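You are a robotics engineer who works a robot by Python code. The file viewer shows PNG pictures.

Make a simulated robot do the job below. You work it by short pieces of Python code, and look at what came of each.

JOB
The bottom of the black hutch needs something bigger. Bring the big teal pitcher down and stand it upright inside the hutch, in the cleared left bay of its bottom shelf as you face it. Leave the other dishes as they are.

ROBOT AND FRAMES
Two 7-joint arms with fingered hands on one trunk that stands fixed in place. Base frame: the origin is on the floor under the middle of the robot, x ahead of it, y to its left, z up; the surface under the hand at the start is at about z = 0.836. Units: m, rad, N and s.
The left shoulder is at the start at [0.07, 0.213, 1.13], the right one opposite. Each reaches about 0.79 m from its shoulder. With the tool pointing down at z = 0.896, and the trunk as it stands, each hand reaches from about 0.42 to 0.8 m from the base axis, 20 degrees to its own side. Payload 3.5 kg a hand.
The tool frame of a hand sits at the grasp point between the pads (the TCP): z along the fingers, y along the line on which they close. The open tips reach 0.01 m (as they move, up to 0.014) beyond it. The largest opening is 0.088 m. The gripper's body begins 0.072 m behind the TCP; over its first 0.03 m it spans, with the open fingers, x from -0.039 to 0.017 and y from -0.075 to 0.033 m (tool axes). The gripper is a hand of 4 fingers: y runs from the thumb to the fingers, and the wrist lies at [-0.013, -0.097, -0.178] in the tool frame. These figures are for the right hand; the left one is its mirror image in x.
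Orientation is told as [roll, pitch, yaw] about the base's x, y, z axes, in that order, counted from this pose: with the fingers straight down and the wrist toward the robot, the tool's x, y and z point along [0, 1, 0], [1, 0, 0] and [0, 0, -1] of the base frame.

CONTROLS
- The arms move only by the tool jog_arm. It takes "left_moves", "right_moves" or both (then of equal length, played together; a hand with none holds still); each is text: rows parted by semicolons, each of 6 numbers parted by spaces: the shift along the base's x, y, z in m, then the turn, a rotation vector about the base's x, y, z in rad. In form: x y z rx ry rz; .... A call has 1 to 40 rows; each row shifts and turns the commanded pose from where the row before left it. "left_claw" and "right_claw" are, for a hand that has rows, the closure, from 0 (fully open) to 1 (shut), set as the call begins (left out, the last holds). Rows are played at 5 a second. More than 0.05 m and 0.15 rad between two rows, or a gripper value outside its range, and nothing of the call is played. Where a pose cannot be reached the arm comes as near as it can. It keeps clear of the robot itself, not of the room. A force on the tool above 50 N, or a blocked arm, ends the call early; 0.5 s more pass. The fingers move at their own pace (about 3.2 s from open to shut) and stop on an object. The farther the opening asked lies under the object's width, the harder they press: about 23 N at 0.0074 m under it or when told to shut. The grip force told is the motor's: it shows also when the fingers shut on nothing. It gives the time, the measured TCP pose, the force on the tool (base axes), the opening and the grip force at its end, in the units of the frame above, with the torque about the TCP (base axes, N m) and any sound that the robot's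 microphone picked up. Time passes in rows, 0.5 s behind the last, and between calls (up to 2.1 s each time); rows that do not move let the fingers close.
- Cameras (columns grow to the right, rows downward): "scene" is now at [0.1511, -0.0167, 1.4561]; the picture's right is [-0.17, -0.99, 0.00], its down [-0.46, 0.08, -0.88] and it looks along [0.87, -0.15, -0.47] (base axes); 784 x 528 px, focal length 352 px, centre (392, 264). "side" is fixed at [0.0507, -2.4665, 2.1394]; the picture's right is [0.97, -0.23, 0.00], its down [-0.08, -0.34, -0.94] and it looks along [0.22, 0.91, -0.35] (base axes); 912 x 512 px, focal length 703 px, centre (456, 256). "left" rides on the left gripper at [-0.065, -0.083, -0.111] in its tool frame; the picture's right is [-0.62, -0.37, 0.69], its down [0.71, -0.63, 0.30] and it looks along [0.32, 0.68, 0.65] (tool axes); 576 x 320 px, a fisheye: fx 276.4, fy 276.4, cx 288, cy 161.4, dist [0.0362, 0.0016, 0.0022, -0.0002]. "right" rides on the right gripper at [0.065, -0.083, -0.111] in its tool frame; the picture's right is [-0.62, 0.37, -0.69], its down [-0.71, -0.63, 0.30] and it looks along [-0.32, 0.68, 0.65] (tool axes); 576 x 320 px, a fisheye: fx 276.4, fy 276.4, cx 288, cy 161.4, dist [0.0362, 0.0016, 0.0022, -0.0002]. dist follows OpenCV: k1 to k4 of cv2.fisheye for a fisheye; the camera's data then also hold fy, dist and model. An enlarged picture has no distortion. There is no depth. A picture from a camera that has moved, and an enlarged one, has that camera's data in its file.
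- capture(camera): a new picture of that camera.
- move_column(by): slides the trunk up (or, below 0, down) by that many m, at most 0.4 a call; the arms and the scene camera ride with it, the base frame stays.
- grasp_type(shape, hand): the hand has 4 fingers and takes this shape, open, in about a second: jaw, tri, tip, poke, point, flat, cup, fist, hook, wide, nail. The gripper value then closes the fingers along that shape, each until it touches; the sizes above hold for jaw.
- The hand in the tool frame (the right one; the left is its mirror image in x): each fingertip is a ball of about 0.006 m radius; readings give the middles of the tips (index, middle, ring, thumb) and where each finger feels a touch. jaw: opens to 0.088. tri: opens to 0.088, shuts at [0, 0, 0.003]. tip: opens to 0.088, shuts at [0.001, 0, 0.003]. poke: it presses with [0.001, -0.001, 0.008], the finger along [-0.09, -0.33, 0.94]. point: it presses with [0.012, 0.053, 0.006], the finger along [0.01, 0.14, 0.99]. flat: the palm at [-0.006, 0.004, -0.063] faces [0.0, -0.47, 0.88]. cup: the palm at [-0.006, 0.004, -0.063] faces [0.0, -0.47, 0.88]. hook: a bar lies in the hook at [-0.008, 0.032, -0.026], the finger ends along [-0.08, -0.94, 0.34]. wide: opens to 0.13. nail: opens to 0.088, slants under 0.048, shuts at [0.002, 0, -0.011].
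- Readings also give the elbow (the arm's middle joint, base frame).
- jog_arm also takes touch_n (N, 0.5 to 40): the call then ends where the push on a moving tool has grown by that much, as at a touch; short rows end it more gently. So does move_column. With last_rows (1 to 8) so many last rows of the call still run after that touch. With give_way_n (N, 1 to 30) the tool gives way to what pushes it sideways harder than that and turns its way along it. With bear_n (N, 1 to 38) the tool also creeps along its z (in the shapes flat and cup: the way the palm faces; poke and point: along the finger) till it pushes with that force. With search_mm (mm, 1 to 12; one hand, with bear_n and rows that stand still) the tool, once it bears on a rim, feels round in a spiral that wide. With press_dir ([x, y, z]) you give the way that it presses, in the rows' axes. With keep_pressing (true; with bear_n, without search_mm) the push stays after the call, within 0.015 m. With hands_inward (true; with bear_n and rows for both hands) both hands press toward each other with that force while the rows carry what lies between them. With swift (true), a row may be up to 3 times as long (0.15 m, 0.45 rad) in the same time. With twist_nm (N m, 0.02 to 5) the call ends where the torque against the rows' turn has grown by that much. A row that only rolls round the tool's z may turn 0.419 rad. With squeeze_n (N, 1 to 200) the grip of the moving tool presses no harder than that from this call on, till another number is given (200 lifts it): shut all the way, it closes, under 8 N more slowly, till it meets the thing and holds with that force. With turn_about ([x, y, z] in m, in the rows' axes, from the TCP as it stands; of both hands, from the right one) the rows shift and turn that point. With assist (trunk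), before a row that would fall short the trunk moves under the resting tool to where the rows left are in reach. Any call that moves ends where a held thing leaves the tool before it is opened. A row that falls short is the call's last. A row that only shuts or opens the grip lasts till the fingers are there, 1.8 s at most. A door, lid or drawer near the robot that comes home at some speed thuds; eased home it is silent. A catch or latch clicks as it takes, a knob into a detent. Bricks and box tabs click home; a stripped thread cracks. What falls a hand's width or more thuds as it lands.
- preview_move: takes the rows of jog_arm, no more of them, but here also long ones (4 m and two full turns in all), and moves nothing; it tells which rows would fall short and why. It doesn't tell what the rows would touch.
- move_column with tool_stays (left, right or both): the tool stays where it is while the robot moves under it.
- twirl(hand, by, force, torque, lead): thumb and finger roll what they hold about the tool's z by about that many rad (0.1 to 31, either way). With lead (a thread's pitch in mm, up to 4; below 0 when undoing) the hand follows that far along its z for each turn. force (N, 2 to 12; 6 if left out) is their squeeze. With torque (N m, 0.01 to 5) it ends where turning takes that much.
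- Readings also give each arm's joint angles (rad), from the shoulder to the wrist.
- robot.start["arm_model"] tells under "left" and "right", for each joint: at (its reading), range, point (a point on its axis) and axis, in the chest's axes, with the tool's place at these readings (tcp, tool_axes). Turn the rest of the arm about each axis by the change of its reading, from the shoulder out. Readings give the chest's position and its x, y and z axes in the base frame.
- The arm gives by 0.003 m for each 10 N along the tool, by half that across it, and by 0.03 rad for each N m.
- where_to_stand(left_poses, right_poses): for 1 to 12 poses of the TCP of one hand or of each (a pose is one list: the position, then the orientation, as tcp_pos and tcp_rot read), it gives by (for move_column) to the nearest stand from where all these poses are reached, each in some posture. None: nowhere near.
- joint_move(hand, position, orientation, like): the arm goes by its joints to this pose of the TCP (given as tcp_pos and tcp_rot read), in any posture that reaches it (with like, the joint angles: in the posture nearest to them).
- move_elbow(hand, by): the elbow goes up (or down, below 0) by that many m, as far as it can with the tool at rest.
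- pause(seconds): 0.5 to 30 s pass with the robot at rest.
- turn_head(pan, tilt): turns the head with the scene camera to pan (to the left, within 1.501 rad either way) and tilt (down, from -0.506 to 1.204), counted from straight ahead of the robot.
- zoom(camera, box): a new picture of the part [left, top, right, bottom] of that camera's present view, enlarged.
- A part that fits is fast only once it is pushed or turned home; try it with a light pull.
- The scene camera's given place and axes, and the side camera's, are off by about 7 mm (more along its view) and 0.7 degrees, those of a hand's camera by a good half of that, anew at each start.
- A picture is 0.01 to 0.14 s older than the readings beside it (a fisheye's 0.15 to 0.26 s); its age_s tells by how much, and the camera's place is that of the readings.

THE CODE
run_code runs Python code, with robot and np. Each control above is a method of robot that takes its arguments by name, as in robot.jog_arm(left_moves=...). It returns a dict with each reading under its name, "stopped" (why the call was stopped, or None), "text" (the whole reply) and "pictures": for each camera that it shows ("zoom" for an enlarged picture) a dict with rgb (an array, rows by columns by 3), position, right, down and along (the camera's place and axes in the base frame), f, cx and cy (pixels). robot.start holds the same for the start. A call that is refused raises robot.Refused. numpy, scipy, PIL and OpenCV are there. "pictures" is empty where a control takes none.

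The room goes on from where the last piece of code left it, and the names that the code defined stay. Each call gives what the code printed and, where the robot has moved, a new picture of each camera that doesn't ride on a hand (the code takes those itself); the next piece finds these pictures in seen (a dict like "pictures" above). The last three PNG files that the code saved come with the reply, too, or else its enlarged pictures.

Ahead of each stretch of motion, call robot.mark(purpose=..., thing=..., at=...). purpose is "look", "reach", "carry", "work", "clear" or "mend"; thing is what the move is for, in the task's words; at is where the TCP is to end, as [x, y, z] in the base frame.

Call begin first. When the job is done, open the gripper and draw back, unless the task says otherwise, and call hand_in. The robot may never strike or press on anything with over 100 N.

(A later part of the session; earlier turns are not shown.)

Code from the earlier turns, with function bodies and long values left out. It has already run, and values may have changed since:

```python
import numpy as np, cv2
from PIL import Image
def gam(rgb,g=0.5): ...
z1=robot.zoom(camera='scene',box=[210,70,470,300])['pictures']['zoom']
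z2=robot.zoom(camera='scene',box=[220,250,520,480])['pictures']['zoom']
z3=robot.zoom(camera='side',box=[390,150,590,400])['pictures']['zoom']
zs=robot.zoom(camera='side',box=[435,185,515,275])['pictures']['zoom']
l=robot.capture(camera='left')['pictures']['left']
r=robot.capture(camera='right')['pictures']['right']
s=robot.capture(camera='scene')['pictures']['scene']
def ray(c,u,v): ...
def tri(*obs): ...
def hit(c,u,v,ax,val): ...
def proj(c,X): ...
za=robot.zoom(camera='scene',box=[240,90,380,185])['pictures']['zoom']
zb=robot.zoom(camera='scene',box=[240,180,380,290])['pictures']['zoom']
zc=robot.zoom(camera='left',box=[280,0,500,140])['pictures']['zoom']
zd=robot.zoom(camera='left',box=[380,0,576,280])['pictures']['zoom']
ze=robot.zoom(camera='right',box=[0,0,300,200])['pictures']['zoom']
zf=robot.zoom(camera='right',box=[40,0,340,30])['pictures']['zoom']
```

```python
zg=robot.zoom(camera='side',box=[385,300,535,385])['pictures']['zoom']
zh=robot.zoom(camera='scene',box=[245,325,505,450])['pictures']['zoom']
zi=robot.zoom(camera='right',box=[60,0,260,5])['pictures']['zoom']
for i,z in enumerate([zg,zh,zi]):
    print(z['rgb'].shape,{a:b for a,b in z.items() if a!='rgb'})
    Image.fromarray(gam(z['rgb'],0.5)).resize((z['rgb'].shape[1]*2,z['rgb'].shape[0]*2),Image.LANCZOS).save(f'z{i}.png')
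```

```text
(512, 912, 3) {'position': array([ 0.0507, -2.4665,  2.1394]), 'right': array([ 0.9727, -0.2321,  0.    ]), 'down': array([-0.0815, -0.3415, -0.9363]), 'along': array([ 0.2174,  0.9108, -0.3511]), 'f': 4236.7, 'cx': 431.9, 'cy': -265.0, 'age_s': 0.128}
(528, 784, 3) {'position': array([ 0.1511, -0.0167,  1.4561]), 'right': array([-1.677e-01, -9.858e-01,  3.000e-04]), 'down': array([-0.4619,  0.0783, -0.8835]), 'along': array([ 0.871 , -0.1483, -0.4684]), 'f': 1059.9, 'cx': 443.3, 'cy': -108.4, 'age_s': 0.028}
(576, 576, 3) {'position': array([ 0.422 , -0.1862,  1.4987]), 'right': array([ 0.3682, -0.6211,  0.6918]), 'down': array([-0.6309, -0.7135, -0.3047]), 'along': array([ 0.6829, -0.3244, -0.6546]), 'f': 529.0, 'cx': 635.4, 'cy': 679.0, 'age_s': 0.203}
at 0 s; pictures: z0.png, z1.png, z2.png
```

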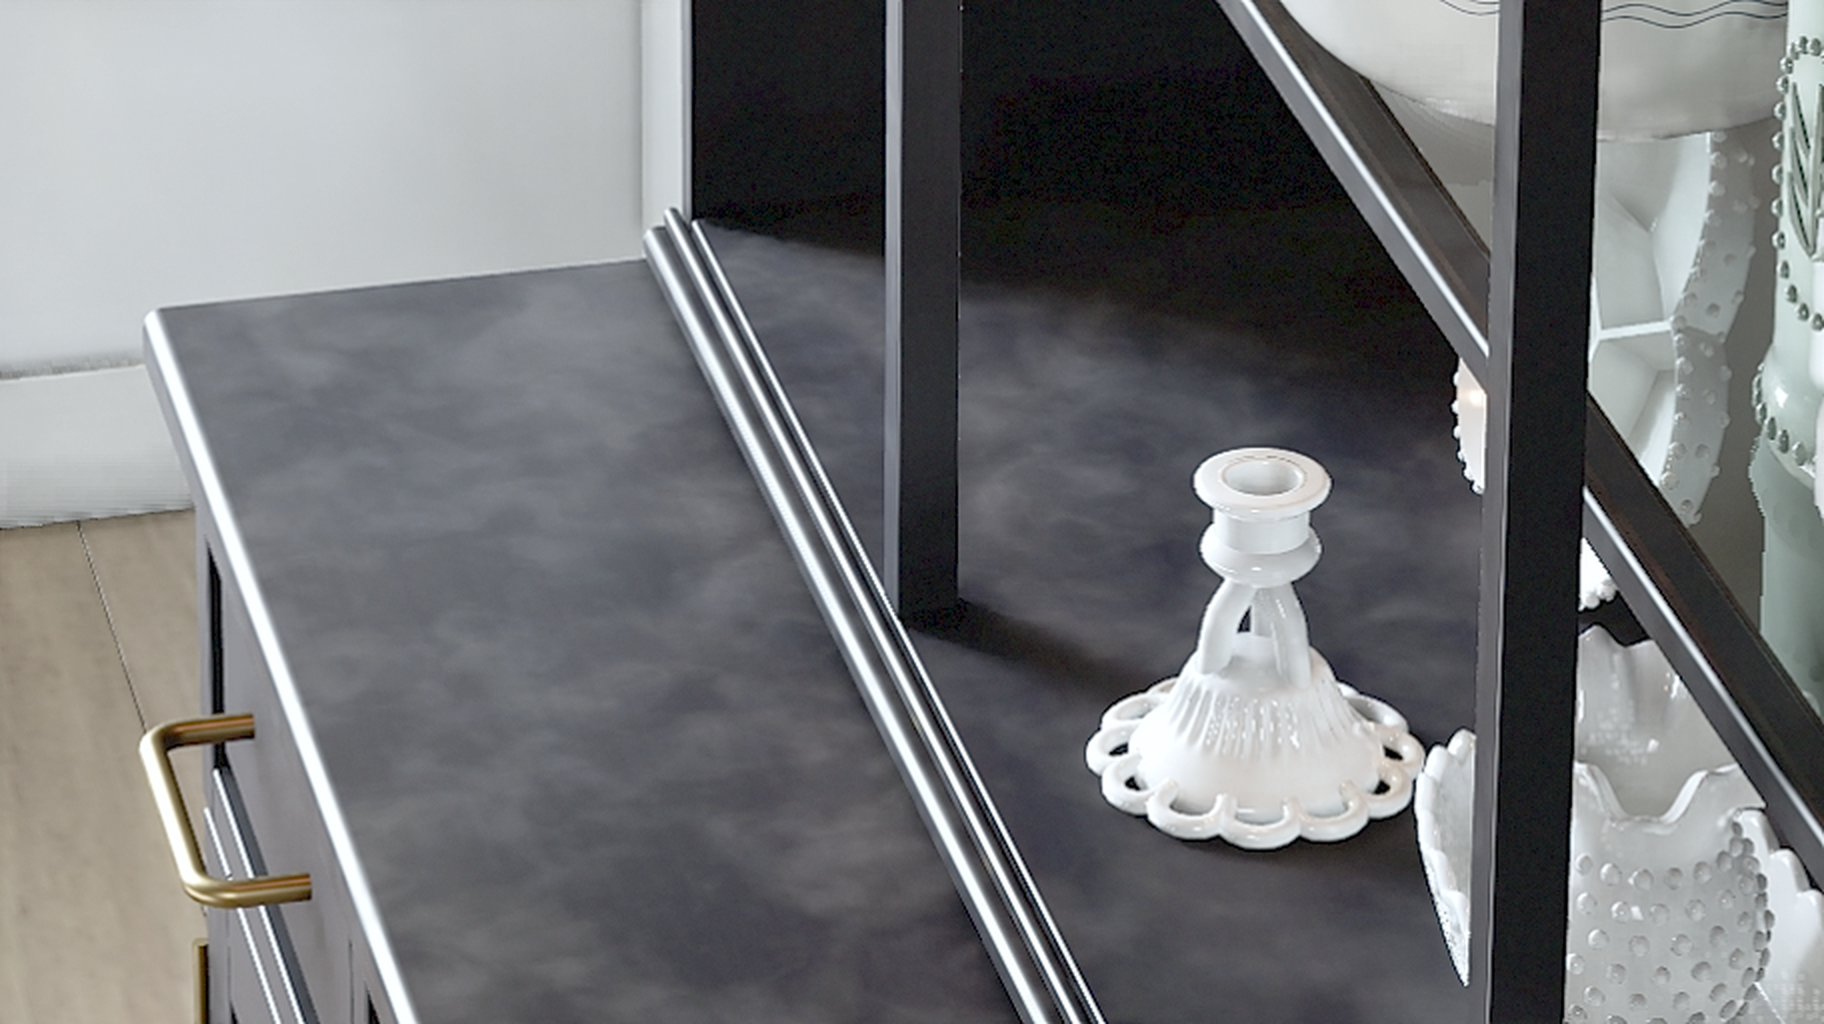

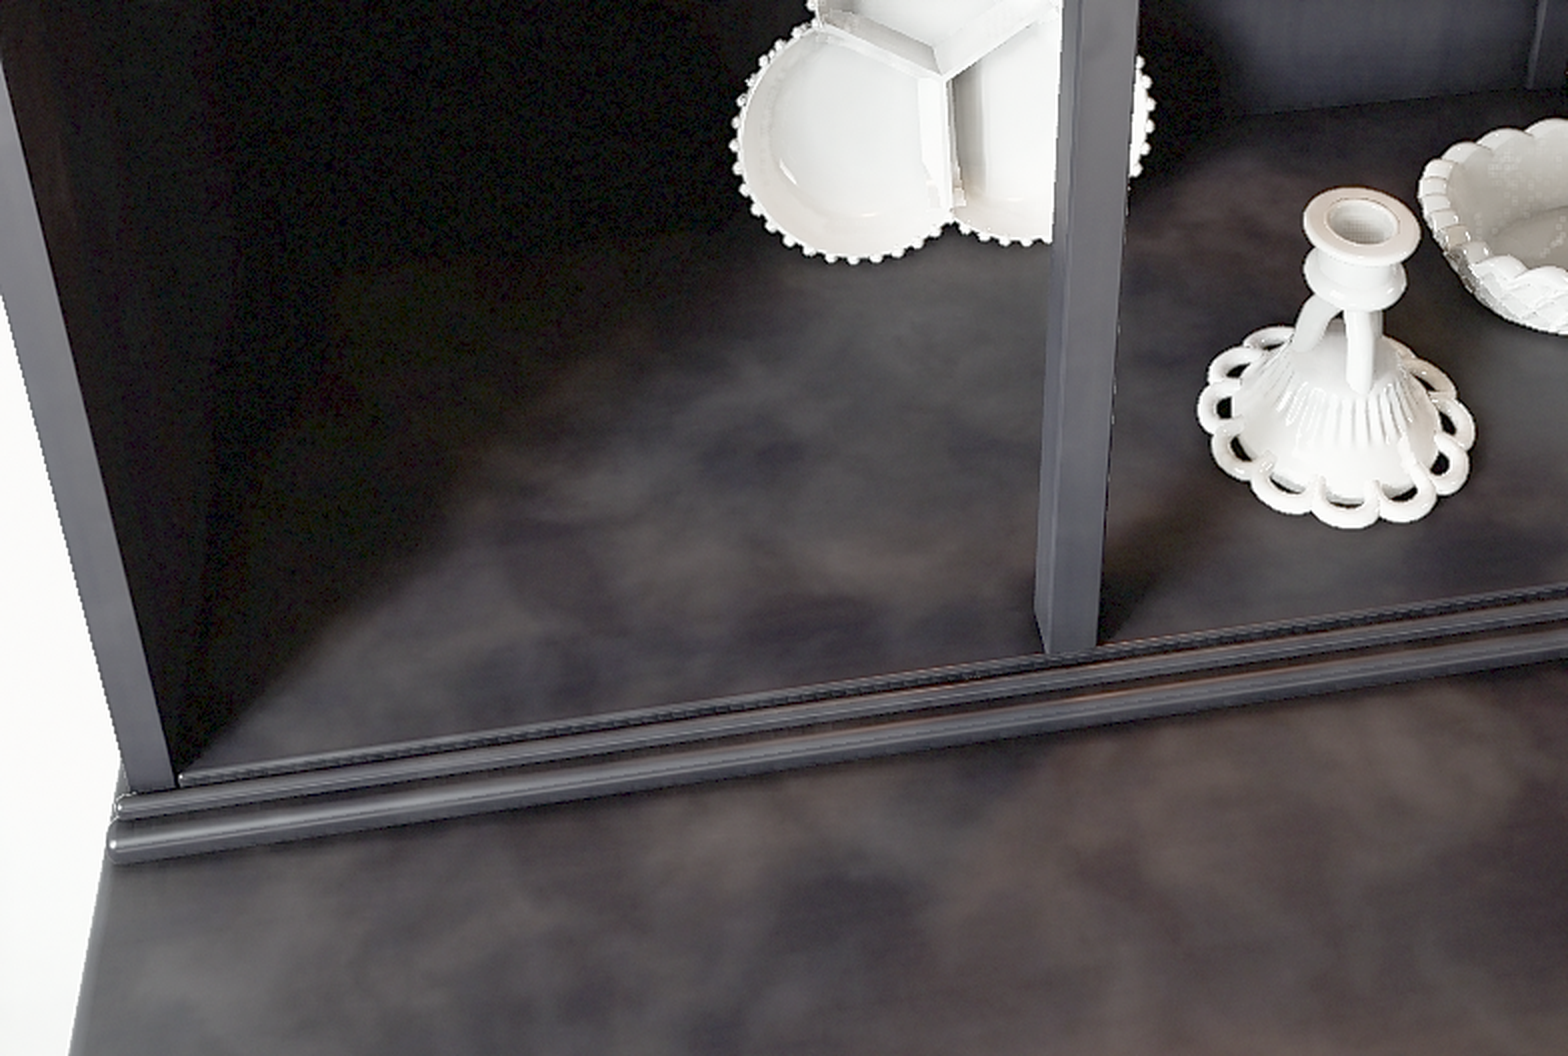

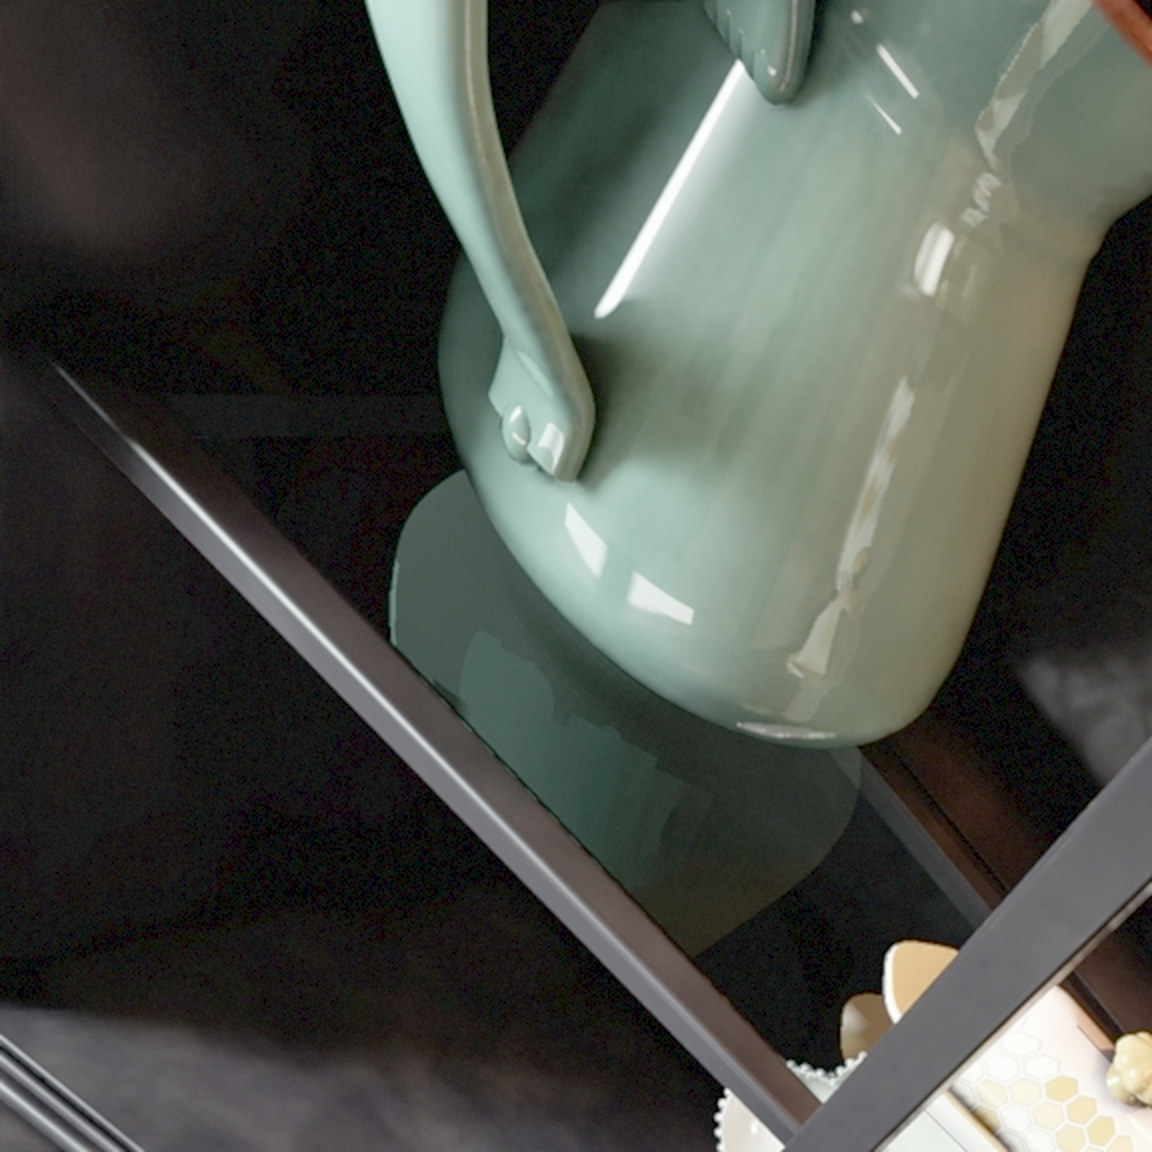

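```python
from scipy.optimize import least_squares
from scipy.spatial.transform import Rotation as Rot
for c in (z1,z2,za,zb,zh,s): c['n']='scene'
for c in (z3,zs,zg): c['n']='side'
for c in (l,zc,zd): c['n']='left'
for c in (r,ze,zf,zi): c['n']='right'
H=lambda c,u,v:(c,u/2,v/2)
F={
'bead':[(zb,361,213),(zc,272,268),H(zi,517,433)],
'hlowR':[(zb,398,213),H(zi,568,479),(zs,430,316)],
'hupR':[(za,366,373),H(zi,778,101),(zs,472,159)],
'knob':[(z1,622,319),H(zf,912,889),H(zd,712,357)],
'candle':[H(zh,1361,221),H(zg,1262,477),H(ze,870,1098)],
'counter':[H(zg,152,312),H(zd,708,1053),H(ze,69,979)],
'postR':[H(zh,1096,648),H(zd,795,754),H(ze,710,1102),H(zg,899,622)],
'panelR':[H(zh,177,786),H(zf,96,838),H(zd,579,918),H(zg,691,226)],
'dot':[(s,161.5,327),H(zd,325,907)],
'mould':[H(zh,113,845),H(zg,650,236),H(zf,45,831),H(zd,573,935)],
'dishc':[H(zh,943,76),(zc,428,247)],
}
F.pop('dishc')
names=['scene','side','left','right']
sig={'scene':(0.007,0.012),'side':(0.008,0.012),'left':(0.004,0.007),'right':(0.004,0.007)}
def corr(c,D):
    d=D[c['n']];R=Rot.from_rotvec(d[3:]).as_matrix();o=dict(c)
    o['position']=np.array(c['position'])+d[:3]
    for k in('right','down','along'):o[k]=R@np.array(c[k])
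    return o
R0=np.array([[0,1,0],[1,0,0],[0,0,-1.]]).T
def toolR(rpy): return Rot.from_euler('xyz',rpy).as_matrix()@R0
st=robot.start
def tips(st,h): return np.array(st[h+'_tcp_pos'])+np.array(st[h+'_fingertips'])@toolR(st[h+'_tcp_rot']).T
print(proj(s,tips(st,'right')),proj(zs,tips(st,'right')),proj(s,tips(st,'left')))
known=[(tips(st,'right')[3],(zs,128,258)),(tips(st,'right')[3],(s,581.5,159)),(tips(st,'left')[0],(s,101,124.5))]
X0=np.array([tri(*o)[0] for o in F.values()])
def res(p):
    D={n:p[6*i:6*i+6] for i,n in enumerate(names)};X=p[24:].reshape(-1,3);o=[]
    for n in names:o+=list(D[n][:3]/sig[n][0])+list(D[n][3:]/sig[n][1])
    for x,ob in zip(X,F.values()):
        for c,u,v in ob:
            pp,d=ray(corr(c,D),u,v);o+=list(np.cross(x-pp,d)/0.0012)
    for x,(c,u,v) in known:
        pp,d=ray(corr(c,D),u,v);o+=list(np.cross(x-pp,d)/0.002)
    K=list(F);o.append((X[K.index('counter')][2]-0.835)/0.004)
    o.append((X[K.index('postR')][2]-X[K.index('panelR')][2])/0.001)
    return np.array(o)
sol=least_squares(res,np.r_[np.zeros(24),X0.ravel()])
D={n:sol.x[6*i:6*i+6] for i,n in enumerate(names)}
print(sol.cost,{k:v.round(4) for k,v in D.items()})
C=lambda c:corr(c,D)
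for k,ob in F.items(): print(k,tri(*[(C(c),u,v) for c,u,v in ob]))
```

```text
[[524.65824524 143.89861677]
 [534.60906178 144.16007944]
 [545.43027226 141.58363727]
 [581.53364356 159.80871169]] [[303.68493189 245.43387046]
 [308.85618701 253.14496168]
 [314.66358126 256.14407784]
 [141.70118794 257.88732391]] [[ 93.06675635 123.82811338]
 [ 80.09357541 125.78247213]
 [ 62.77441926 122.87704872]
 [  8.35969828 138.62809834]]
45.72433224434625 {'scene': array([-0.0042,  0.0035,  0.003 ,  0.0007,  0.0089, -0.0002]), 'side': array([-0.0038, -0.0003,  0.0015,  0.0006,  0.0076, -0.0085]), 'left': array([-0.0053,  0.0019,  0.004 , -0.0083, -0.0028,  0.0011]), 'right': array([-0.0008,  0.0025, -0.0001,  0.0012, -0.0024,  0.0047])}
bead (array([0.7114, 0.0397, 1.2373]), [0.0006, 0.0004, 0.0008])
hlowR (array([0.7164, 0.0277, 1.2341]), [0.0008, 0.0009, 0.0015])
hupR (array([0.745 , 0.0273, 1.3414]), [0.0012, 0.0003, 0.0012])
knob (array([ 0.746 , -0.2049,  1.2397]), [0.0018, 0.002, 0.0028])
candle (array([ 0.7027, -0.2809,  0.9588]), [0.0009, 0.0004, 0.0006])
counter (array([0.433 , 0.1522, 0.841 ]), [0.0007, 0.0012, 0.001])
postR (array([ 0.6187, -0.1642,  0.858 ]), [0.003, 0.0065, 0.0036, 0.0015])
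panelR (array([0.6185, 0.1323, 0.8603]), [0.0021, 0.0017, 0.0026, 0.0007])
dot (array([0.8979, 0.4183, 0.9251]), [0.0003, 0.0003])
mould (array([0.6087, 0.1528, 0.8478]), [0.0014, 0.0003, 0.0006, 0.0014])
at 0 s; pictures: none, as the robot has not moved
```

```python
zj=robot.zoom(camera='scene',box=[0,70,135,160])['pictures']['zoom'];zj['n']='scene'
zk=robot.zoom(camera='scene',box=[490,90,625,180])['pictures']['zoom'];zk['n']='scene'
zl=robot.zoom(camera='side',box=[400,160,480,245])['pictures']['zoom'];zl['n']='side'
for i,z in enumerate([zj,zk,zl]):
    im=gam(z['rgb'],0.6).copy()
    for h in('left','right'):
        for u,v in proj(z,tips(st,h)): 
            cv2.circle(im,(int(u),int(v)),2,(255,0,0),-1)
    print(proj(z,tips(st,'left')).round(),proj(z,tips(st,'right')).round())
    Image.fromarray(im).save(f'z{i}.png')
```

```text
[[541. 315.]
 [465. 327.]
 [365. 310.]
 [ 49. 401.]] [[3047.  432.]
 [3105.  433.]
 [3167.  418.]
 [3377.  524.]]
[[-2305.   199.]
 [-2380.   211.]
 [-2481.   194.]
 [-2797.   285.]] [[201. 316.]
 [259. 317.]
 [322. 302.]
 [532. 408.]]
[[373. 157.]
 [371. 154.]
 [367. 145.]
 [223. 163.]] [[506. 411.]
 [511. 419.]
 [517. 422.]
 [334. 424.]]
at 0 s; pictures: z0.png, z1.png, z2.png
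```

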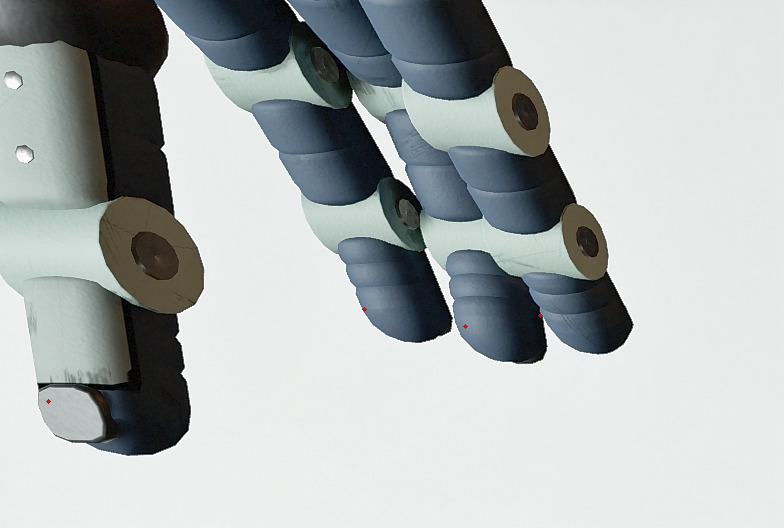

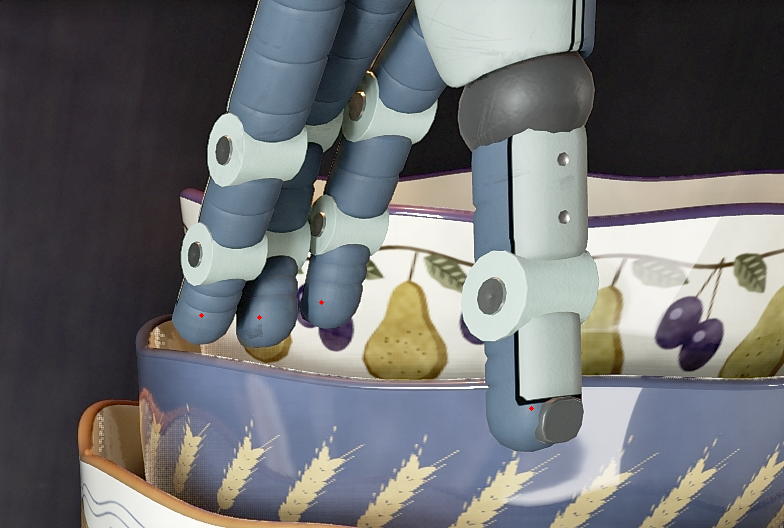

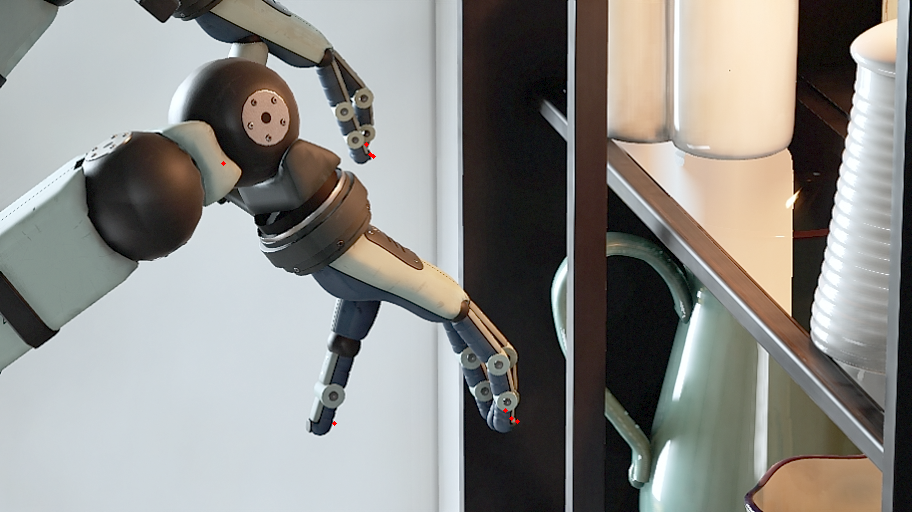

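```python
TL,TR=tips(st,'left'),tips(st,'right')
known=[(TL[0],(zj,594,320)),(TL[1],(zj,506,330)),(TL[2],(zj,408,309)),(TL[3],(zj,122,405)),
(TR[0],(zk,200,317)),(TR[1],(zk,264,319)),(TR[2],(zk,330,301)),(TR[3],(zk,527,411)),(TR[3],(zl,320,424)),(TR[2],(zl,503,422)),(TL[0],(zl,361,155))]
F['postR']=[H(zh,1096,648),H(ze,710,1102),H(zg,899,622)]
F['postL']=[H(zh,1047,655),H(zd,790,752)]
X0=np.array([tri(*o)[0] for o in F.values()])
al={'scene':s['along'],'side':zs['along'],'left':l['along'],'right':r['along']}
def res(p):
    D={n:p[6*i:6*i+6] for i,n in enumerate(names)};X=p[24:].reshape(-1,3);o=[]
    for n in names:
        d=D[n][:3];a=np.array(al[n]);o+=list((d-0.5*a*(a@d))/sig[n][0])+list(D[n][3:]/sig[n][1])
    for x,ob in zip(X,F.values()):
        for c,u,v in ob:
            pp,d=ray(corr(c,D),u,v);o+=list(np.cross(x-pp,d)/0.0012)
    for x,(c,u,v) in known:
        pp,d=ray(corr(c,D),u,v);o+=list(np.cross(x-pp,d)/0.002)
    K=list(F);o.append((X[K.index('counter')][2]-0.835)/0.004)
    o.append((X[K.index('postR')][2]-X[K.index('panelR')][2])/0.002)
    return np.array(o)
sol=least_squares(res,np.r_[np.zeros(24),X0.ravel()],loss='soft_l1')
D={n:sol.x[6*i:6*i+6] for i,n in enumerate(names)}
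print(sol.cost,{k:v.round(4) for k,v in D.items()})
for k,ob in F.items(): print(k,tri(*[(C(c),u,v) for c,u,v in ob]))
# shelf edges: lines along y -> intersect planes
def yline(*obs):
    A=[];b=[]
    for c,u,v in obs:
        p,d=ray(C(c),u,v);n=np.array([d[2],-d[0]]);n/=np.linalg.norm(n);A.append(n);b.append(n@p[[0,2]])
    A=np.array(A);x=np.linalg.lstsq(A,np.array(b),rcond=None)[0];return x.round(4),(A@x-b).round(4)
print('mid shelf frame/glass edge',yline((zb,230,439),(zb,615,410),H(zi,395,645),H(zi,690,955),(zc,262,417),(zc,360,318)))
print('mid shelf front bottom',yline((zb,130,503),(zb,780,451),H(zi,772,1133),(zc,392,331),(zc,512,215)))
print('mid shelf front top',yline((zb,130,477),(zb,780,426),H(zi,270,585),(zs,345,385)))
print('upper shelf front bottom',yline((s,300,71),H(zf,1150,378),H(zf,948,5),H(zd,352,374),(zs,420,55),(zs,650,292)))
print('upper shelf front top',yline((s,300,59),H(zf,1150,236),H(zf,1025,2),(zs,420,27),(zs,650,260)))
```

```text
9.87281659880971 {'scene': array([-0.0049,  0.0018,  0.0043,  0.0003,  0.0085,  0.0038]), 'side': array([ 0.0011, -0.0023,  0.0024, -0.0007,  0.0009, -0.0029]), 'left': array([-0.0047, -0.001 ,  0.005 ,  0.0024, -0.0003, -0.0026]), 'right': array([-0.0037,  0.0029,  0.0008,  0.0008, -0.0069,  0.0067])}
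bead (array([0.7081, 0.0401, 1.2398]), [0.0006, 0.0001, 0.0005])
hlowR (array([0.7135, 0.0281, 1.2366]), [0.0007, 0.001, 0.0017])
hupR (array([0.7412, 0.0278, 1.3439]), [0.0016, 0.0004, 0.0013])
knob (array([ 0.7429, -0.2032,  1.2412]), [0.0013, 0.001, 0.0004])
candle (array([ 0.703 , -0.2802,  0.9608]), [0.0008, 0.0004, 0.0011])
counter (array([0.4323, 0.1558, 0.8379]), [0.0002, 0.0005, 0.0005])
postR (array([ 0.6189, -0.1665,  0.8625]), [0.0005, 0.0006, 0.0001])
panelR (array([0.6181, 0.1342, 0.8602]), [0.0007, 0.0015, 0.0012, 0.0004])
dot (array([0.9021, 0.4228, 0.9222]), [0.0, 0.0])
mould (array([0.6084, 0.1548, 0.8475]), [0.0005, 0.0001, 0.0007, 0.0006])
postL (array([ 0.614 , -0.1478,  0.8689]), [0.0002, 0.0002])
mid shelf frame/glass edge (array([0.6787, 1.1712]), array([ 0.0001, -0.0002, -0.    ,  0.0003, -0.    , -0.0002]))
mid shelf front bottom (array([0.6601, 1.1597]), array([ 0.0002, -0.0002,  0.0001,  0.0003, -0.0004]))
mid shelf front top (array([0.6664, 1.1661]), array([ 0.0003, -0.    , -0.0015,  0.0013]))
upper shelf front bottom (array([0.6663, 1.4633]), array([ 0.0001,  0.0002, -0.0001, -0.0003, -0.0005,  0.0006]))
upper shelf front top (array([0.6707, 1.476 ]), array([ 0.0007,  0.0001, -0.0009, -0.0002,  0.0003]))
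at 0 s; pictures: none, as the robot has not moved
```

```python
# rim circle fit
rim=[(za,75,90),(za,577,80),(za,330,102),(za,200,102),(za,480,98),H(ze,803,112),H(ze,1048,473),H(ze,900,322),H(zf,1000,240),H(zf,870,143),H(zd,405,352),H(zd,345,485)]
def rr(p):
    o=[]
    th=np.linspace(0,2*np.pi,1440);Q=np.c_[p[0]+p[3]*np.cos(th),p[1]+p[3]*np.sin(th),np.full_like(th,p[2])]
    for c,u,v in rim:
        pp,d=ray(C(c),u,v);o.append(np.linalg.norm(np.cross(Q-pp,d),axis=1).min())
    return np.array(o)
so=least_squares(rr,[0.79,0.035,1.42,0.065],diff_step=1e-3);print('rim',so.x.round(4),so.fun.round(4))
print('spout',tri((C(za),175,62),(C(ze),930/2,236/2)))
ax=so.x[:2]
def prof(c,u,v,ax):
    p,d=ray(C(c),u,v);t=((ax-p[:2])@d[:2])/(d[:2]@d[:2]);x=p+t*d;return round(np.linalg.norm(x[:2]-ax),4),round(x[2],4)
for o in [(za,525,258),(za,168,275),(za,595,520),(zb,606,170),(zb,190,200),(zs,431,335),(zs,465,180),(zb,565,280),(zb,255,310)]: print(o[1:],prof(*o,ax))
print('foot front',hit(C(zb),400,347,2,1.171),hit(C(zb),527,309,2,1.171),hit(C(zb),300,331,2,1.171))
# handle from the side camera, on its right edge plane
print('side outer');
for u,v in [(440,85),(415,77),(400,78),(360,102),(350,120),(346,142),(350,172),(360,198),(398,250),(422,284)]: print((u,v),hit(C(zs),u,v,1,0.045))
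print('side inner')
for u,v in [(466,150),(455,122),(435,103),(415,98),(400,99),(398,225),(420,250),(438,275)]: print((u,v),hit(C(zs),u,v,1,0.032))
# right edge of the handle, from scene + right camera
edge_s=[(za,322,215),(za,321,270),(za,326,360),(za,338,450),(za,353,525),(zb,368,50),(zb,385,110),(zb,397,160)]
edge_r=np.array([(790,318),(760,300),(735,305),(710,326),(693,360),(687,410),(690,470),(703,520),(722,570),(736,605)])/2
from scipy.interpolate import interp1d
er=interp1d(np.arange(len(edge_r)),edge_r,axis=0,kind='cubic')(np.linspace(0,len(edge_r)-1,300))
for c,u,v in edge_s:
    T=[tri((C(c),u,v),(C(ze),a,b)) for a,b in er[40:]];k=np.argmin([t[1][0] for t in T]);X=T[k][0];print('edge',X,T[k][1],er[40+k]*2)
for (u,v),x in [((209,270),0.655),((213,360),0.655),((228,450),0.66),((247,525),0.667)]: print('left edge',hit(C(za),u,v,0,x))
print('dish',hit(C(zh),850/2,262/2,2,0.865),tri((C(zh),943/2,76/2),(C(zc),428,247)), 'back',hit(C(zh),1300/2,110/2,2,0.861))
```

```text
rim [0.7968 0.0311 1.4159 0.0728] [0.0005 0.0006 0.0002 0.0004 0.0007 0.0001 0.0007 0.0013 0.0003 0.0005
 0.001  0.0012]
spout (array([0.845 , 0.0829, 1.4194]), [0.0011, 0.0011])
(525, 258) (np.float64(0.0519), np.float64(1.3647))
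(168, 275) (np.float64(0.0555), np.float64(1.3635))
(595, 520) (np.float64(0.0686), np.float64(1.2817))
(606, 170) (np.float64(0.0804), np.float64(1.2193))
(190, 200) (np.float64(0.0811), np.float64(1.221))
(431, 335) (np.float64(0.0799), np.float64(1.2126))
(465, 180) (np.float64(0.0574), np.float64(1.3248))
(565, 280) (np.float64(0.061), np.float64(1.1709))
(255, 310) (np.float64(0.0641), np.float64(1.1709))
foot front [0.7426 0.0357 1.171 ] [ 0.7692 -0.0135  1.171 ] [0.7632 0.0748 1.171 ]
side outer
(440, 85) [0.723  0.045  1.3935]
(415, 77) [0.7055 0.045  1.4003]
(400, 78) [0.6951 0.045  1.4003]
(360, 102) [0.6674 0.045  1.3855]
(350, 120) [0.6605 0.045  1.3734]
(346, 142) [0.6577 0.045  1.3581]
(350, 172) [0.6605 0.045  1.3368]
(360, 198) [0.6675 0.045  1.3179]
(398, 250) [0.6942 0.045  1.2786]
(422, 284) [0.7113 0.045  1.2527]
side inner
(466, 150) [0.738  0.032  1.3506]
(455, 122) [0.7301 0.032  1.3708]
(435, 103) [0.7161 0.032  1.3851]
(415, 98) [0.7022 0.032  1.3895]
(400, 99) [0.6918 0.032  1.3896]
(398, 225) [0.6908 0.032  1.3009]
(420, 250) [0.7063 0.032  1.2819]
(438, 275) [0.7191 0.032  1.2629]
edge [0.6807 0.0292 1.3918] [0.0014, 0.0014] [754.77804685 299.39988971]
edge [0.6709 0.0307 1.3815] [0.0, 0.0] [722.92768186 313.16109733]
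edge [0.663  0.0314 1.3613] [0.0, 0.0] [690.84845224 369.29774104]
edge [0.6672 0.0315 1.3378] [0.0, 0.0] [687.25961956 438.98907071]
edge [0.6766 0.0309 1.3158] [0.0001, 0.0001] [695.75608259 497.30842214]
edge [0.6837 0.0296 1.3045] [0.0, 0.0] [705.38296561 526.69055628]
edge [0.7033 0.028  1.2781] [0.0, 0.0] [726.41235902 580.99099322]
edge [0.7177 0.0287 1.258 ] [0.0031, 0.0031] [736. 605.]
left edge [0.655  0.0554 1.3845]
left edge [0.655  0.0575 1.3636]
left edge [0.66   0.0579 1.3406]
left edge [0.667  0.0569 1.3195]
dish [ 0.821  -0.1124  0.865 ] (array([ 0.8384, -0.1535,  0.9421]), [0.0006, 0.0006]) back [ 0.8948 -0.334   0.861 ]
at 0 s; pictures: none, as the robot has not moved
```

```python
AM=st['arm_model']
def fk(h,q,chest=None,allp=False):
    m=AM[h];cp=np.array(st['chest position']) if chest is None else np.array(chest);CA=np.array(st['chest axes']).T
    R=np.eye(3);t=np.zeros(3);pts=[]
    for i in range(7):
        p=np.array(m['point'][i]);a=np.array(m['axis'][i]);a=a/np.linalg.norm(a)
        pts.append(R@p+t)
        Ri=Rot.from_rotvec(a*(q[i]-m['at'][i])).as_matrix()
        t=R@(p-Ri@p)+t;R=R@Ri
    P=cp+CA@(R@np.array(m['tcp'])+t);RR=CA@R@np.array(m['tool_axes']).T
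    return (P,RR,cp+np.array(pts)@CA.T) if allp else (P,RR)
def ik(h,P,R,q0,chest=None,w=0.01):
    rg=np.array(AM[h]['range'])
    def f(q):
        p,rr=fk(h,q,chest);return np.r_[(p-P)*10,Rot.from_matrix(rr@R.T).as_rotvec()*2,w*(q-q0)]
    so=least_squares(f,np.clip(q0,rg[:,0]+.031,rg[:,1]-.031),bounds=(rg[:,0]+.03,rg[:,1]-.03));return so.x,np.linalg.norm(so.fun[:6])
def rpy(R): return Rot.from_matrix(R@R0.T).as_euler('xyz')
hyaw=-0.10
def gR(h,up,beta,pitch,yaw=hyaw):
    # beta: angle of the handle's radial direction from tool z toward tool y
    sx=(1 if h=='right' else -1)*(1 if up else -1)
    x=np.array([0,0,sx*1.]);z=np.array([1.,0,0]);y=np.cross(z,x)
    R=np.c_[x,y,z]@Rot.from_rotvec([beta,0,0]).as_matrix()
    return Rot.from_euler('z',yaw).as_matrix()@Rot.from_euler('y',-pitch).as_matrix()@R
Hp=np.array([0.666,0.044,1.345])
for h in('left','right'):
  for up in(True,False):
    R=gR(h,up,0.2,0.3);sg=1 if h=='right' else -1
    g=np.array([-0.008*sg,0.008,-0.046]);P=Hp-R@g
    q=np.array(st[h+'_joint angles']);P0,Rs=fk(h,q)
    rv=Rot.from_matrix(R@Rs.T).as_rotvec()
    print(h,up,'turn',np.linalg.norm(rv).round(2),'P',P.round(3),rpy(R).round(2))
    for t in np.linspace(0,1,8): q,e=ik(h,P0+(P+[-0.12,0,0]-P0)*t,Rot.from_rotvec(rv*t).as_matrix()@Rs,q)
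    for d in([-0.12,0,0],[0,0,0],[-0.12,0,0.02],[-0.25,0,0.02],[-0.25,0,-0.14],[-0.25,0,-0.29],[-0.03,0,-0.31]):
        q,e=ik(h,P+d,R,q);pts=fk(h,q,allp=True)[2];print('  ',d,q.round(2),round(e,3),'elbow',pts[3].round(2),'wrist',pts[5].round(2))
```

```text
left True turn 2.11 P [0.703 0.023 1.365] [-1.87 -0.06  1.28]
   [-0.12, 0, 0] [ 2.78 -0.34  0.73  1.53  1.31  0.42  2.16] 0.0 elbow [0.19 0.1  1.38] wrist [ 0.4  -0.02  1.3 ]
   [0, 0, 0] [ 2.38 -0.37  0.57  0.87  1.03  0.46  1.73] 0.0 elbow [0.27 0.09 1.31] wrist [ 0.52 -0.02  1.3 ]
   [-0.12, 0, 0.02] [ 2.76 -0.28  0.8   1.47  1.34  0.46  2.04] 0.0 elbow [0.19 0.11 1.38] wrist [ 0.4  -0.02  1.32]
   [-0.25, 0, 0.02] [2.94 0.   1.09 1.91 1.44 0.49 2.07] 0.555 elbow [0.14 0.19 1.42] wrist [0.3  0.02 1.33]
   [-0.25, 0, -0.14] [ 2.94 -0.37  0.94  2.22  1.44  0.32  2.74] 0.549 elbow [0.14 0.08 1.39] wrist [0.28 0.01 1.2 ]
   [-0.25, 0, -0.29] [ 2.71 -0.37  0.96  2.35  1.44  0.35  2.89] 1.095 elbow [0.2  0.08 1.36] wrist [0.27 0.03 1.14]
   [-0.03, 0, -0.31] [ 1.6  -0.18  1.11  0.98  1.44  1.56  1.95] 0.0 elbow [0.36 0.13 1.12] wrist [ 0.49 -0.02  0.99]
left False turn 2.2 P [0.711 0.057 1.35 ] [ 1.87 -0.06 -1.48]
   [-0.12, 0, 0] [ 2.94 -0.37 -0.24  1.84 -0.83  0.84 -1.71] 0.041 elbow [0.15 0.11 1.4 ] wrist [0.41 0.14 1.3 ]
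   [0, 0, 0] [ 2.57 -0.25 -0.22  1.28 -0.59  0.66 -1.55] 0.0 elbow [0.25 0.14 1.36] wrist [0.53 0.13 1.31]
   [-0.12, 0, 0.02] [ 2.94 -0.37 -0.27  1.79 -0.85  0.8  -1.67] 0.086 elbow [0.15 0.11 1.4 ] wrist [0.42 0.14 1.32]
   [-0.25, 0, 0.02] [ 2.94  0.7   0.99  2.28  0.34  0.67 -2.17] 0.0 elbow [0.13 0.39 1.36] wrist [0.28 0.13 1.32]
   [-0.25, 0, -0.14] [ 2.8  -0.04  0.05  2.48 -1.44  1.09 -2.97] 0.218 elbow [0.19 0.2  1.4 ] wrist [0.29 0.13 1.19]
   [-0.25, 0, -0.29] [ 2.4  -0.37  0.28  2.46  0.2   1.98 -1.43] 0.033 elbow [0.27 0.1  1.31] wrist [0.28 0.13 1.02]
   [-0.03, 0, -0.31] [ 1.81 -0.37  0.    1.4   1.44  1.74 -0.11] 0.37 elbow [0.34 0.11 1.17] wrist [0.48 0.15 0.97]
right True turn 2.19 P [0.707 0.057 1.365] [ 1.87 -0.06 -1.48]
   [-0.12, 0, 0] [ 2.57 -0.37  0.99  1.13  1.44  0.56  1.77] 0.469 elbow [ 0.23 -0.08  1.34] wrist [0.41 0.08 1.31]
   [0, 0, 0] [ 1.91 -0.37  1.6   0.47  0.01  1.34 -0.05] 0.123 elbow [ 0.32 -0.08  1.22] wrist [0.52 0.12 1.29]
   [-0.12, 0, 0.02] [ 1.98 -0.15  1.71  1.17  0.05  1.87 -0.14] 0.0 elbow [ 0.33 -0.14  1.25] wrist [0.41 0.13 1.32]
   [-0.25, 0, 0.02] [ 2.01  0.05  1.78  1.71  0.    1.98 -0.28] 0.618 elbow [ 0.34 -0.2   1.26] wrist [0.31 0.09 1.32]
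   [-0.25, 0, -0.14] [1.87 0.18 1.47 2.01 0.   1.98 0.08] 0.948 elbow [ 0.35 -0.24  1.21] wrist [0.32 0.05 1.17]
   [-0.25, 0, -0.29] [1.71 0.1  1.16 1.97 0.   1.98 0.44] 1.114 elbow [ 0.36 -0.22  1.16] wrist [0.32 0.05 1.04]
   [-0.03, 0, -0.31] [ 1.44 -0.34  1.11  0.7  -0.    1.68  0.47] 0.0 elbow [ 0.33 -0.09  1.08] wrist [0.5  0.13 0.99]
right False turn 2.11 P [0.708 0.023 1.35 ] [-1.87 -0.06  1.28]
   [-0.12, 0, 0] [ 2.86 -0.06  0.67  1.76  0.34  0.73 -1.68] 0.0 elbow [ 0.17 -0.18  1.41] wrist [ 0.39 -0.02  1.3 ]
   [0, 0, 0] [ 2.53 -0.16  0.48  1.22  0.08  0.54 -1.84] 0.0 elbow [ 0.26 -0.15  1.35] wrist [ 0.51 -0.02  1.3 ]
   [-0.12, 0, 0.02] [ 2.89 -0.06  0.66  1.72  0.32  0.67 -1.68] 0.0 elbow [ 0.16 -0.18  1.41] wrist [ 0.39 -0.02  1.32]
   [-0.25, 0, 0.02] [ 2.94  0.18  1.22  2.08  1.    0.72 -1.5 ] 0.0 elbow [ 0.14 -0.24  1.42] wrist [ 0.26 -0.02  1.32]
   [-0.25, 0, -0.14] [ 2.9  -0.37  1.    2.32  1.44  0.92 -0.48] 0.12 elbow [ 0.15 -0.08  1.38] wrist [ 0.27 -0.02  1.18]
   [-0.25, 0, -0.29] [ 2.48 -0.37  0.87  2.27  1.44  1.16 -0.58] 0.714 elbow [ 0.25 -0.09  1.33] wrist [ 0.29 -0.04  1.09]
   [-0.03, 0, -0.31] [ 2.04 -0.37  0.27  1.45  0.22  1.28 -1.6 ] 0.0 elbow [ 0.32 -0.1   1.23] wrist [ 0.48 -0.02  0.99]
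at 0 s; pictures: none, as the robot has not moved
```

```python
rng=np.random.default_rng(0)
def sols(h,P,R,chest=None,n=30):
    rg=np.array(AM[h]['range']);out=[]
    for i in range(n):
        q0=rg[:,0]+rng.random(7)*(rg[:,1]-rg[:,0]);q,e=ik(h,P,R,q0,chest,w=0.003)
        if e<0.01: out.append((np.min(np.minimum(q-rg[:,0],rg[:,1]-q)),q,fk(h,q,chest,True)[2][3]))
    return sorted(out,key=lambda t:-t[2][2])
R=gR('left',True,0.2,0.3);P=Hp-R@np.array([0.008,0.008,-0.046])
for d in([0,0,0],[-0.12,0,0],[-0.25,0,0.02],[-0.25,0,-0.14],[-0.25,0,-0.29],[-0.03,0,-0.31]):
    print(d)
    for m,q,e in sols('left',P+d,R,n=14): print('   ',round(m,2),q.round(2),e.round(2))
```

```text
[0, 0, 0]
    0.03 [ 2.38 -0.37  0.57  0.87  1.03  0.46  1.73] [0.27 0.09 1.31]
    0.03 [ 2.38 -0.37  0.57  0.87  1.03  0.46  1.73] [0.27 0.09 1.31]
    0.48 [1.99 0.07 1.59 1.07 0.49 1.32 0.45] [0.34 0.21 1.25]
    0.49 [1.96 0.09 1.61 1.09 0.39 1.34 0.34] [0.34 0.21 1.24]
    0.48 [ 1.81  0.08  1.69  1.1  -0.33  1.34 -0.39] [0.36 0.21 1.2 ]
    0.39 [ 1.7  -0.01  1.81  1.   -0.75  1.24 -0.87] [0.36 0.18 1.18]
    0.35 [ 1.67 -0.05  1.87  0.97 -0.84  1.18 -0.99] [0.36 0.17 1.17]
    0.17 [ 1.55 -0.23  2.24  0.87 -1.04  0.87 -1.44] [0.35 0.12 1.14]
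    0.03 [ 1.49 -0.36  2.54  0.86 -1.06  0.62 -1.69] [0.34 0.09 1.13]
[-0.12, 0, 0]
    0.03 [ 2.8  -0.37  0.69  1.54  1.28  0.39  2.18] [0.18 0.09 1.38]
    0.18 [ 2.04  0.21  1.38  1.62 -0.9   1.82 -0.73] [0.33 0.25 1.26]
    0.22 [ 1.95  0.26  1.58  1.68 -0.41  1.78 -0.42] [0.34 0.26 1.24]
    0.23 [ 1.9   0.27  1.71  1.69 -0.11  1.78 -0.23] [0.35 0.26 1.23]
    0.23 [ 1.87  0.27  1.77  1.69  0.02  1.78 -0.15] [0.35 0.26 1.22]
    0.21 [1.79 0.22 1.99 1.66 0.56 1.79 0.19] [0.35 0.25 1.2 ]
    0.21 [1.78 0.21 2.02 1.66 0.63 1.8  0.23] [0.36 0.25 1.2 ]
[-0.25, 0, 0.02]
[-0.25, 0, -0.14]
[-0.25, 0, -0.29]
    0.03 [ 0.23 -0.2   1.99  2.09 -1.44 -0.07 -2.22] [0.14 0.13 0.86]
    0.03 [ 0.23 -0.2   1.99  2.09 -1.44 -0.07 -2.22] [0.14 0.13 0.86]
    0.03 [ 0.23 -0.2   1.99  2.09 -1.44 -0.07 -2.22] [0.14 0.13 0.86]
    0.1 [ 0.18 -0.22  2.03  2.09 -1.37 -0.09 -2.23] [0.13 0.12 0.85]
[-0.03, 0, -0.31]
    0.31 [1.64 0.06 0.99 1.34 0.09 1.7  0.74] [0.37 0.21 1.14]
    0.31 [ 1.65  0.05  0.92  1.33 -0.18  1.7   0.54] [0.37 0.21 1.14]
    0.3 [ 1.58 -0.07  1.2   1.12  1.17  1.67  1.63] [0.36 0.16 1.12]
    0.03 [ 1.44 -0.07  0.82  0.98 -1.44  1.57 -0.59] [0.36 0.17 1.07]
    0.08 [ 0.92 -0.13  1.92  1.01 -1.38  0.52 -1.27] [0.31 0.15 0.96]
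at 0 s; pictures: none, as the robot has not moved
```

```python
robot.mark(purpose='reach',thing='big teal pitcher (its handle)',at=[0.70,0.025,1.35])
o=robot.grasp_type(shape='hook',hand='right');print(o['text'])
k1=robot.zoom(camera='side',box=[400,185,470,245])['pictures']['zoom'];k1['n']='side'
k2=robot.zoom(camera='scene',box=[450,0,720,180])['pictures']['zoom'];k2['n']='scene'
k3=robot.zoom(camera='right',box=[200,60,500,320])['pictures']['zoom'];k3['n']='right'
def tw(o,h,pts): return np.array(o[h+'_tcp_pos'])+np.atleast_2d(pts)@toolR(o[h+'_tcp_rot']).T
for i,z in enumerate([k1,k2,k3]):
    im=cv2.resize(gam(z['rgb'],0.6),None,fx=2,fy=2,interpolation=cv2.INTER_CUBIC)
    for pts,col in((tips(o,'right'),(255,0,0)),(tw(o,'right',[[0,0,0]]),(0,255,0)),(tw(o,'right',[[-0.008,0.032,-0.026]]),(255,255,0)),(tw(o,'right',[[-0.006,0.004,-0.063]]),(255,0,255))):
        for u,v in proj(C(z),pts): cv2.circle(im,(int(2*u),int(2*v)),4,col,-1)
    Image.fromarray(im).save(f'z{i}.png')
```

```text
t: 1.6
left_tcp_pos: [0.5183, 0.2174, 1.4168]
left_tcp_rot: [0.002, 0.002, 0.0]
left_force: [0.3, 0.7, 0.4]
left_ft_torque: [0.03, -0.03, -0.02]
left_finger_gap: 0.0875
left_grasp_force: 0.1
left_shape: jaw
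left_fingertips: [[-0.0046, 0.0493, 0.0013], [0.008, 0.0502, 0.003], [0.0221, 0.0502, 0.0001], [0.0003, -0.0503, 0.001]]
left_joint angles: [2.752, 0.065, -0.028, 0.508, -0.328, -1.599, 0.257]
left_elbow: [0.2104, 0.234, 1.3929]
right_tcp_pos: [0.5044, -0.2493, 1.3887]
right_tcp_rot: [-0.002, 0.002, 0.0]
right_force: [-0.3, 0.6, 0.0]
right_ft_torque: [-0.02, 0.03, 0.02]
right_finger_gap: 0.0399
right_grasp_force: 0.1
right_shape: hook
right_fingertips: [[0.0074, 0.0291, -0.0124], [-0.0091, 0.033, -0.0077], [-0.0235, 0.0294, -0.0108], [0.041, 0.0405, -0.0363]]
right_joint angles: [2.883, 0.103, -0.215, 0.789, -0.716, -1.408, 0.494]
right_elbow: [0.1739, -0.2498, 1.4076]
trunk travel left (down, up): [-0.693, 0.147]
chest position: [0.0027, -0.0004, 1.1293]
chest axes: [[1.0, 0.0, -0.0027], [0.0, 1.0, 0.0002], [0.0027, -0.0002, 1.0]]
head pan, tilt: [-0.169, 0.485]
at 2 s; pictures: scene, side, z0.png, z1.png, z2.png
```

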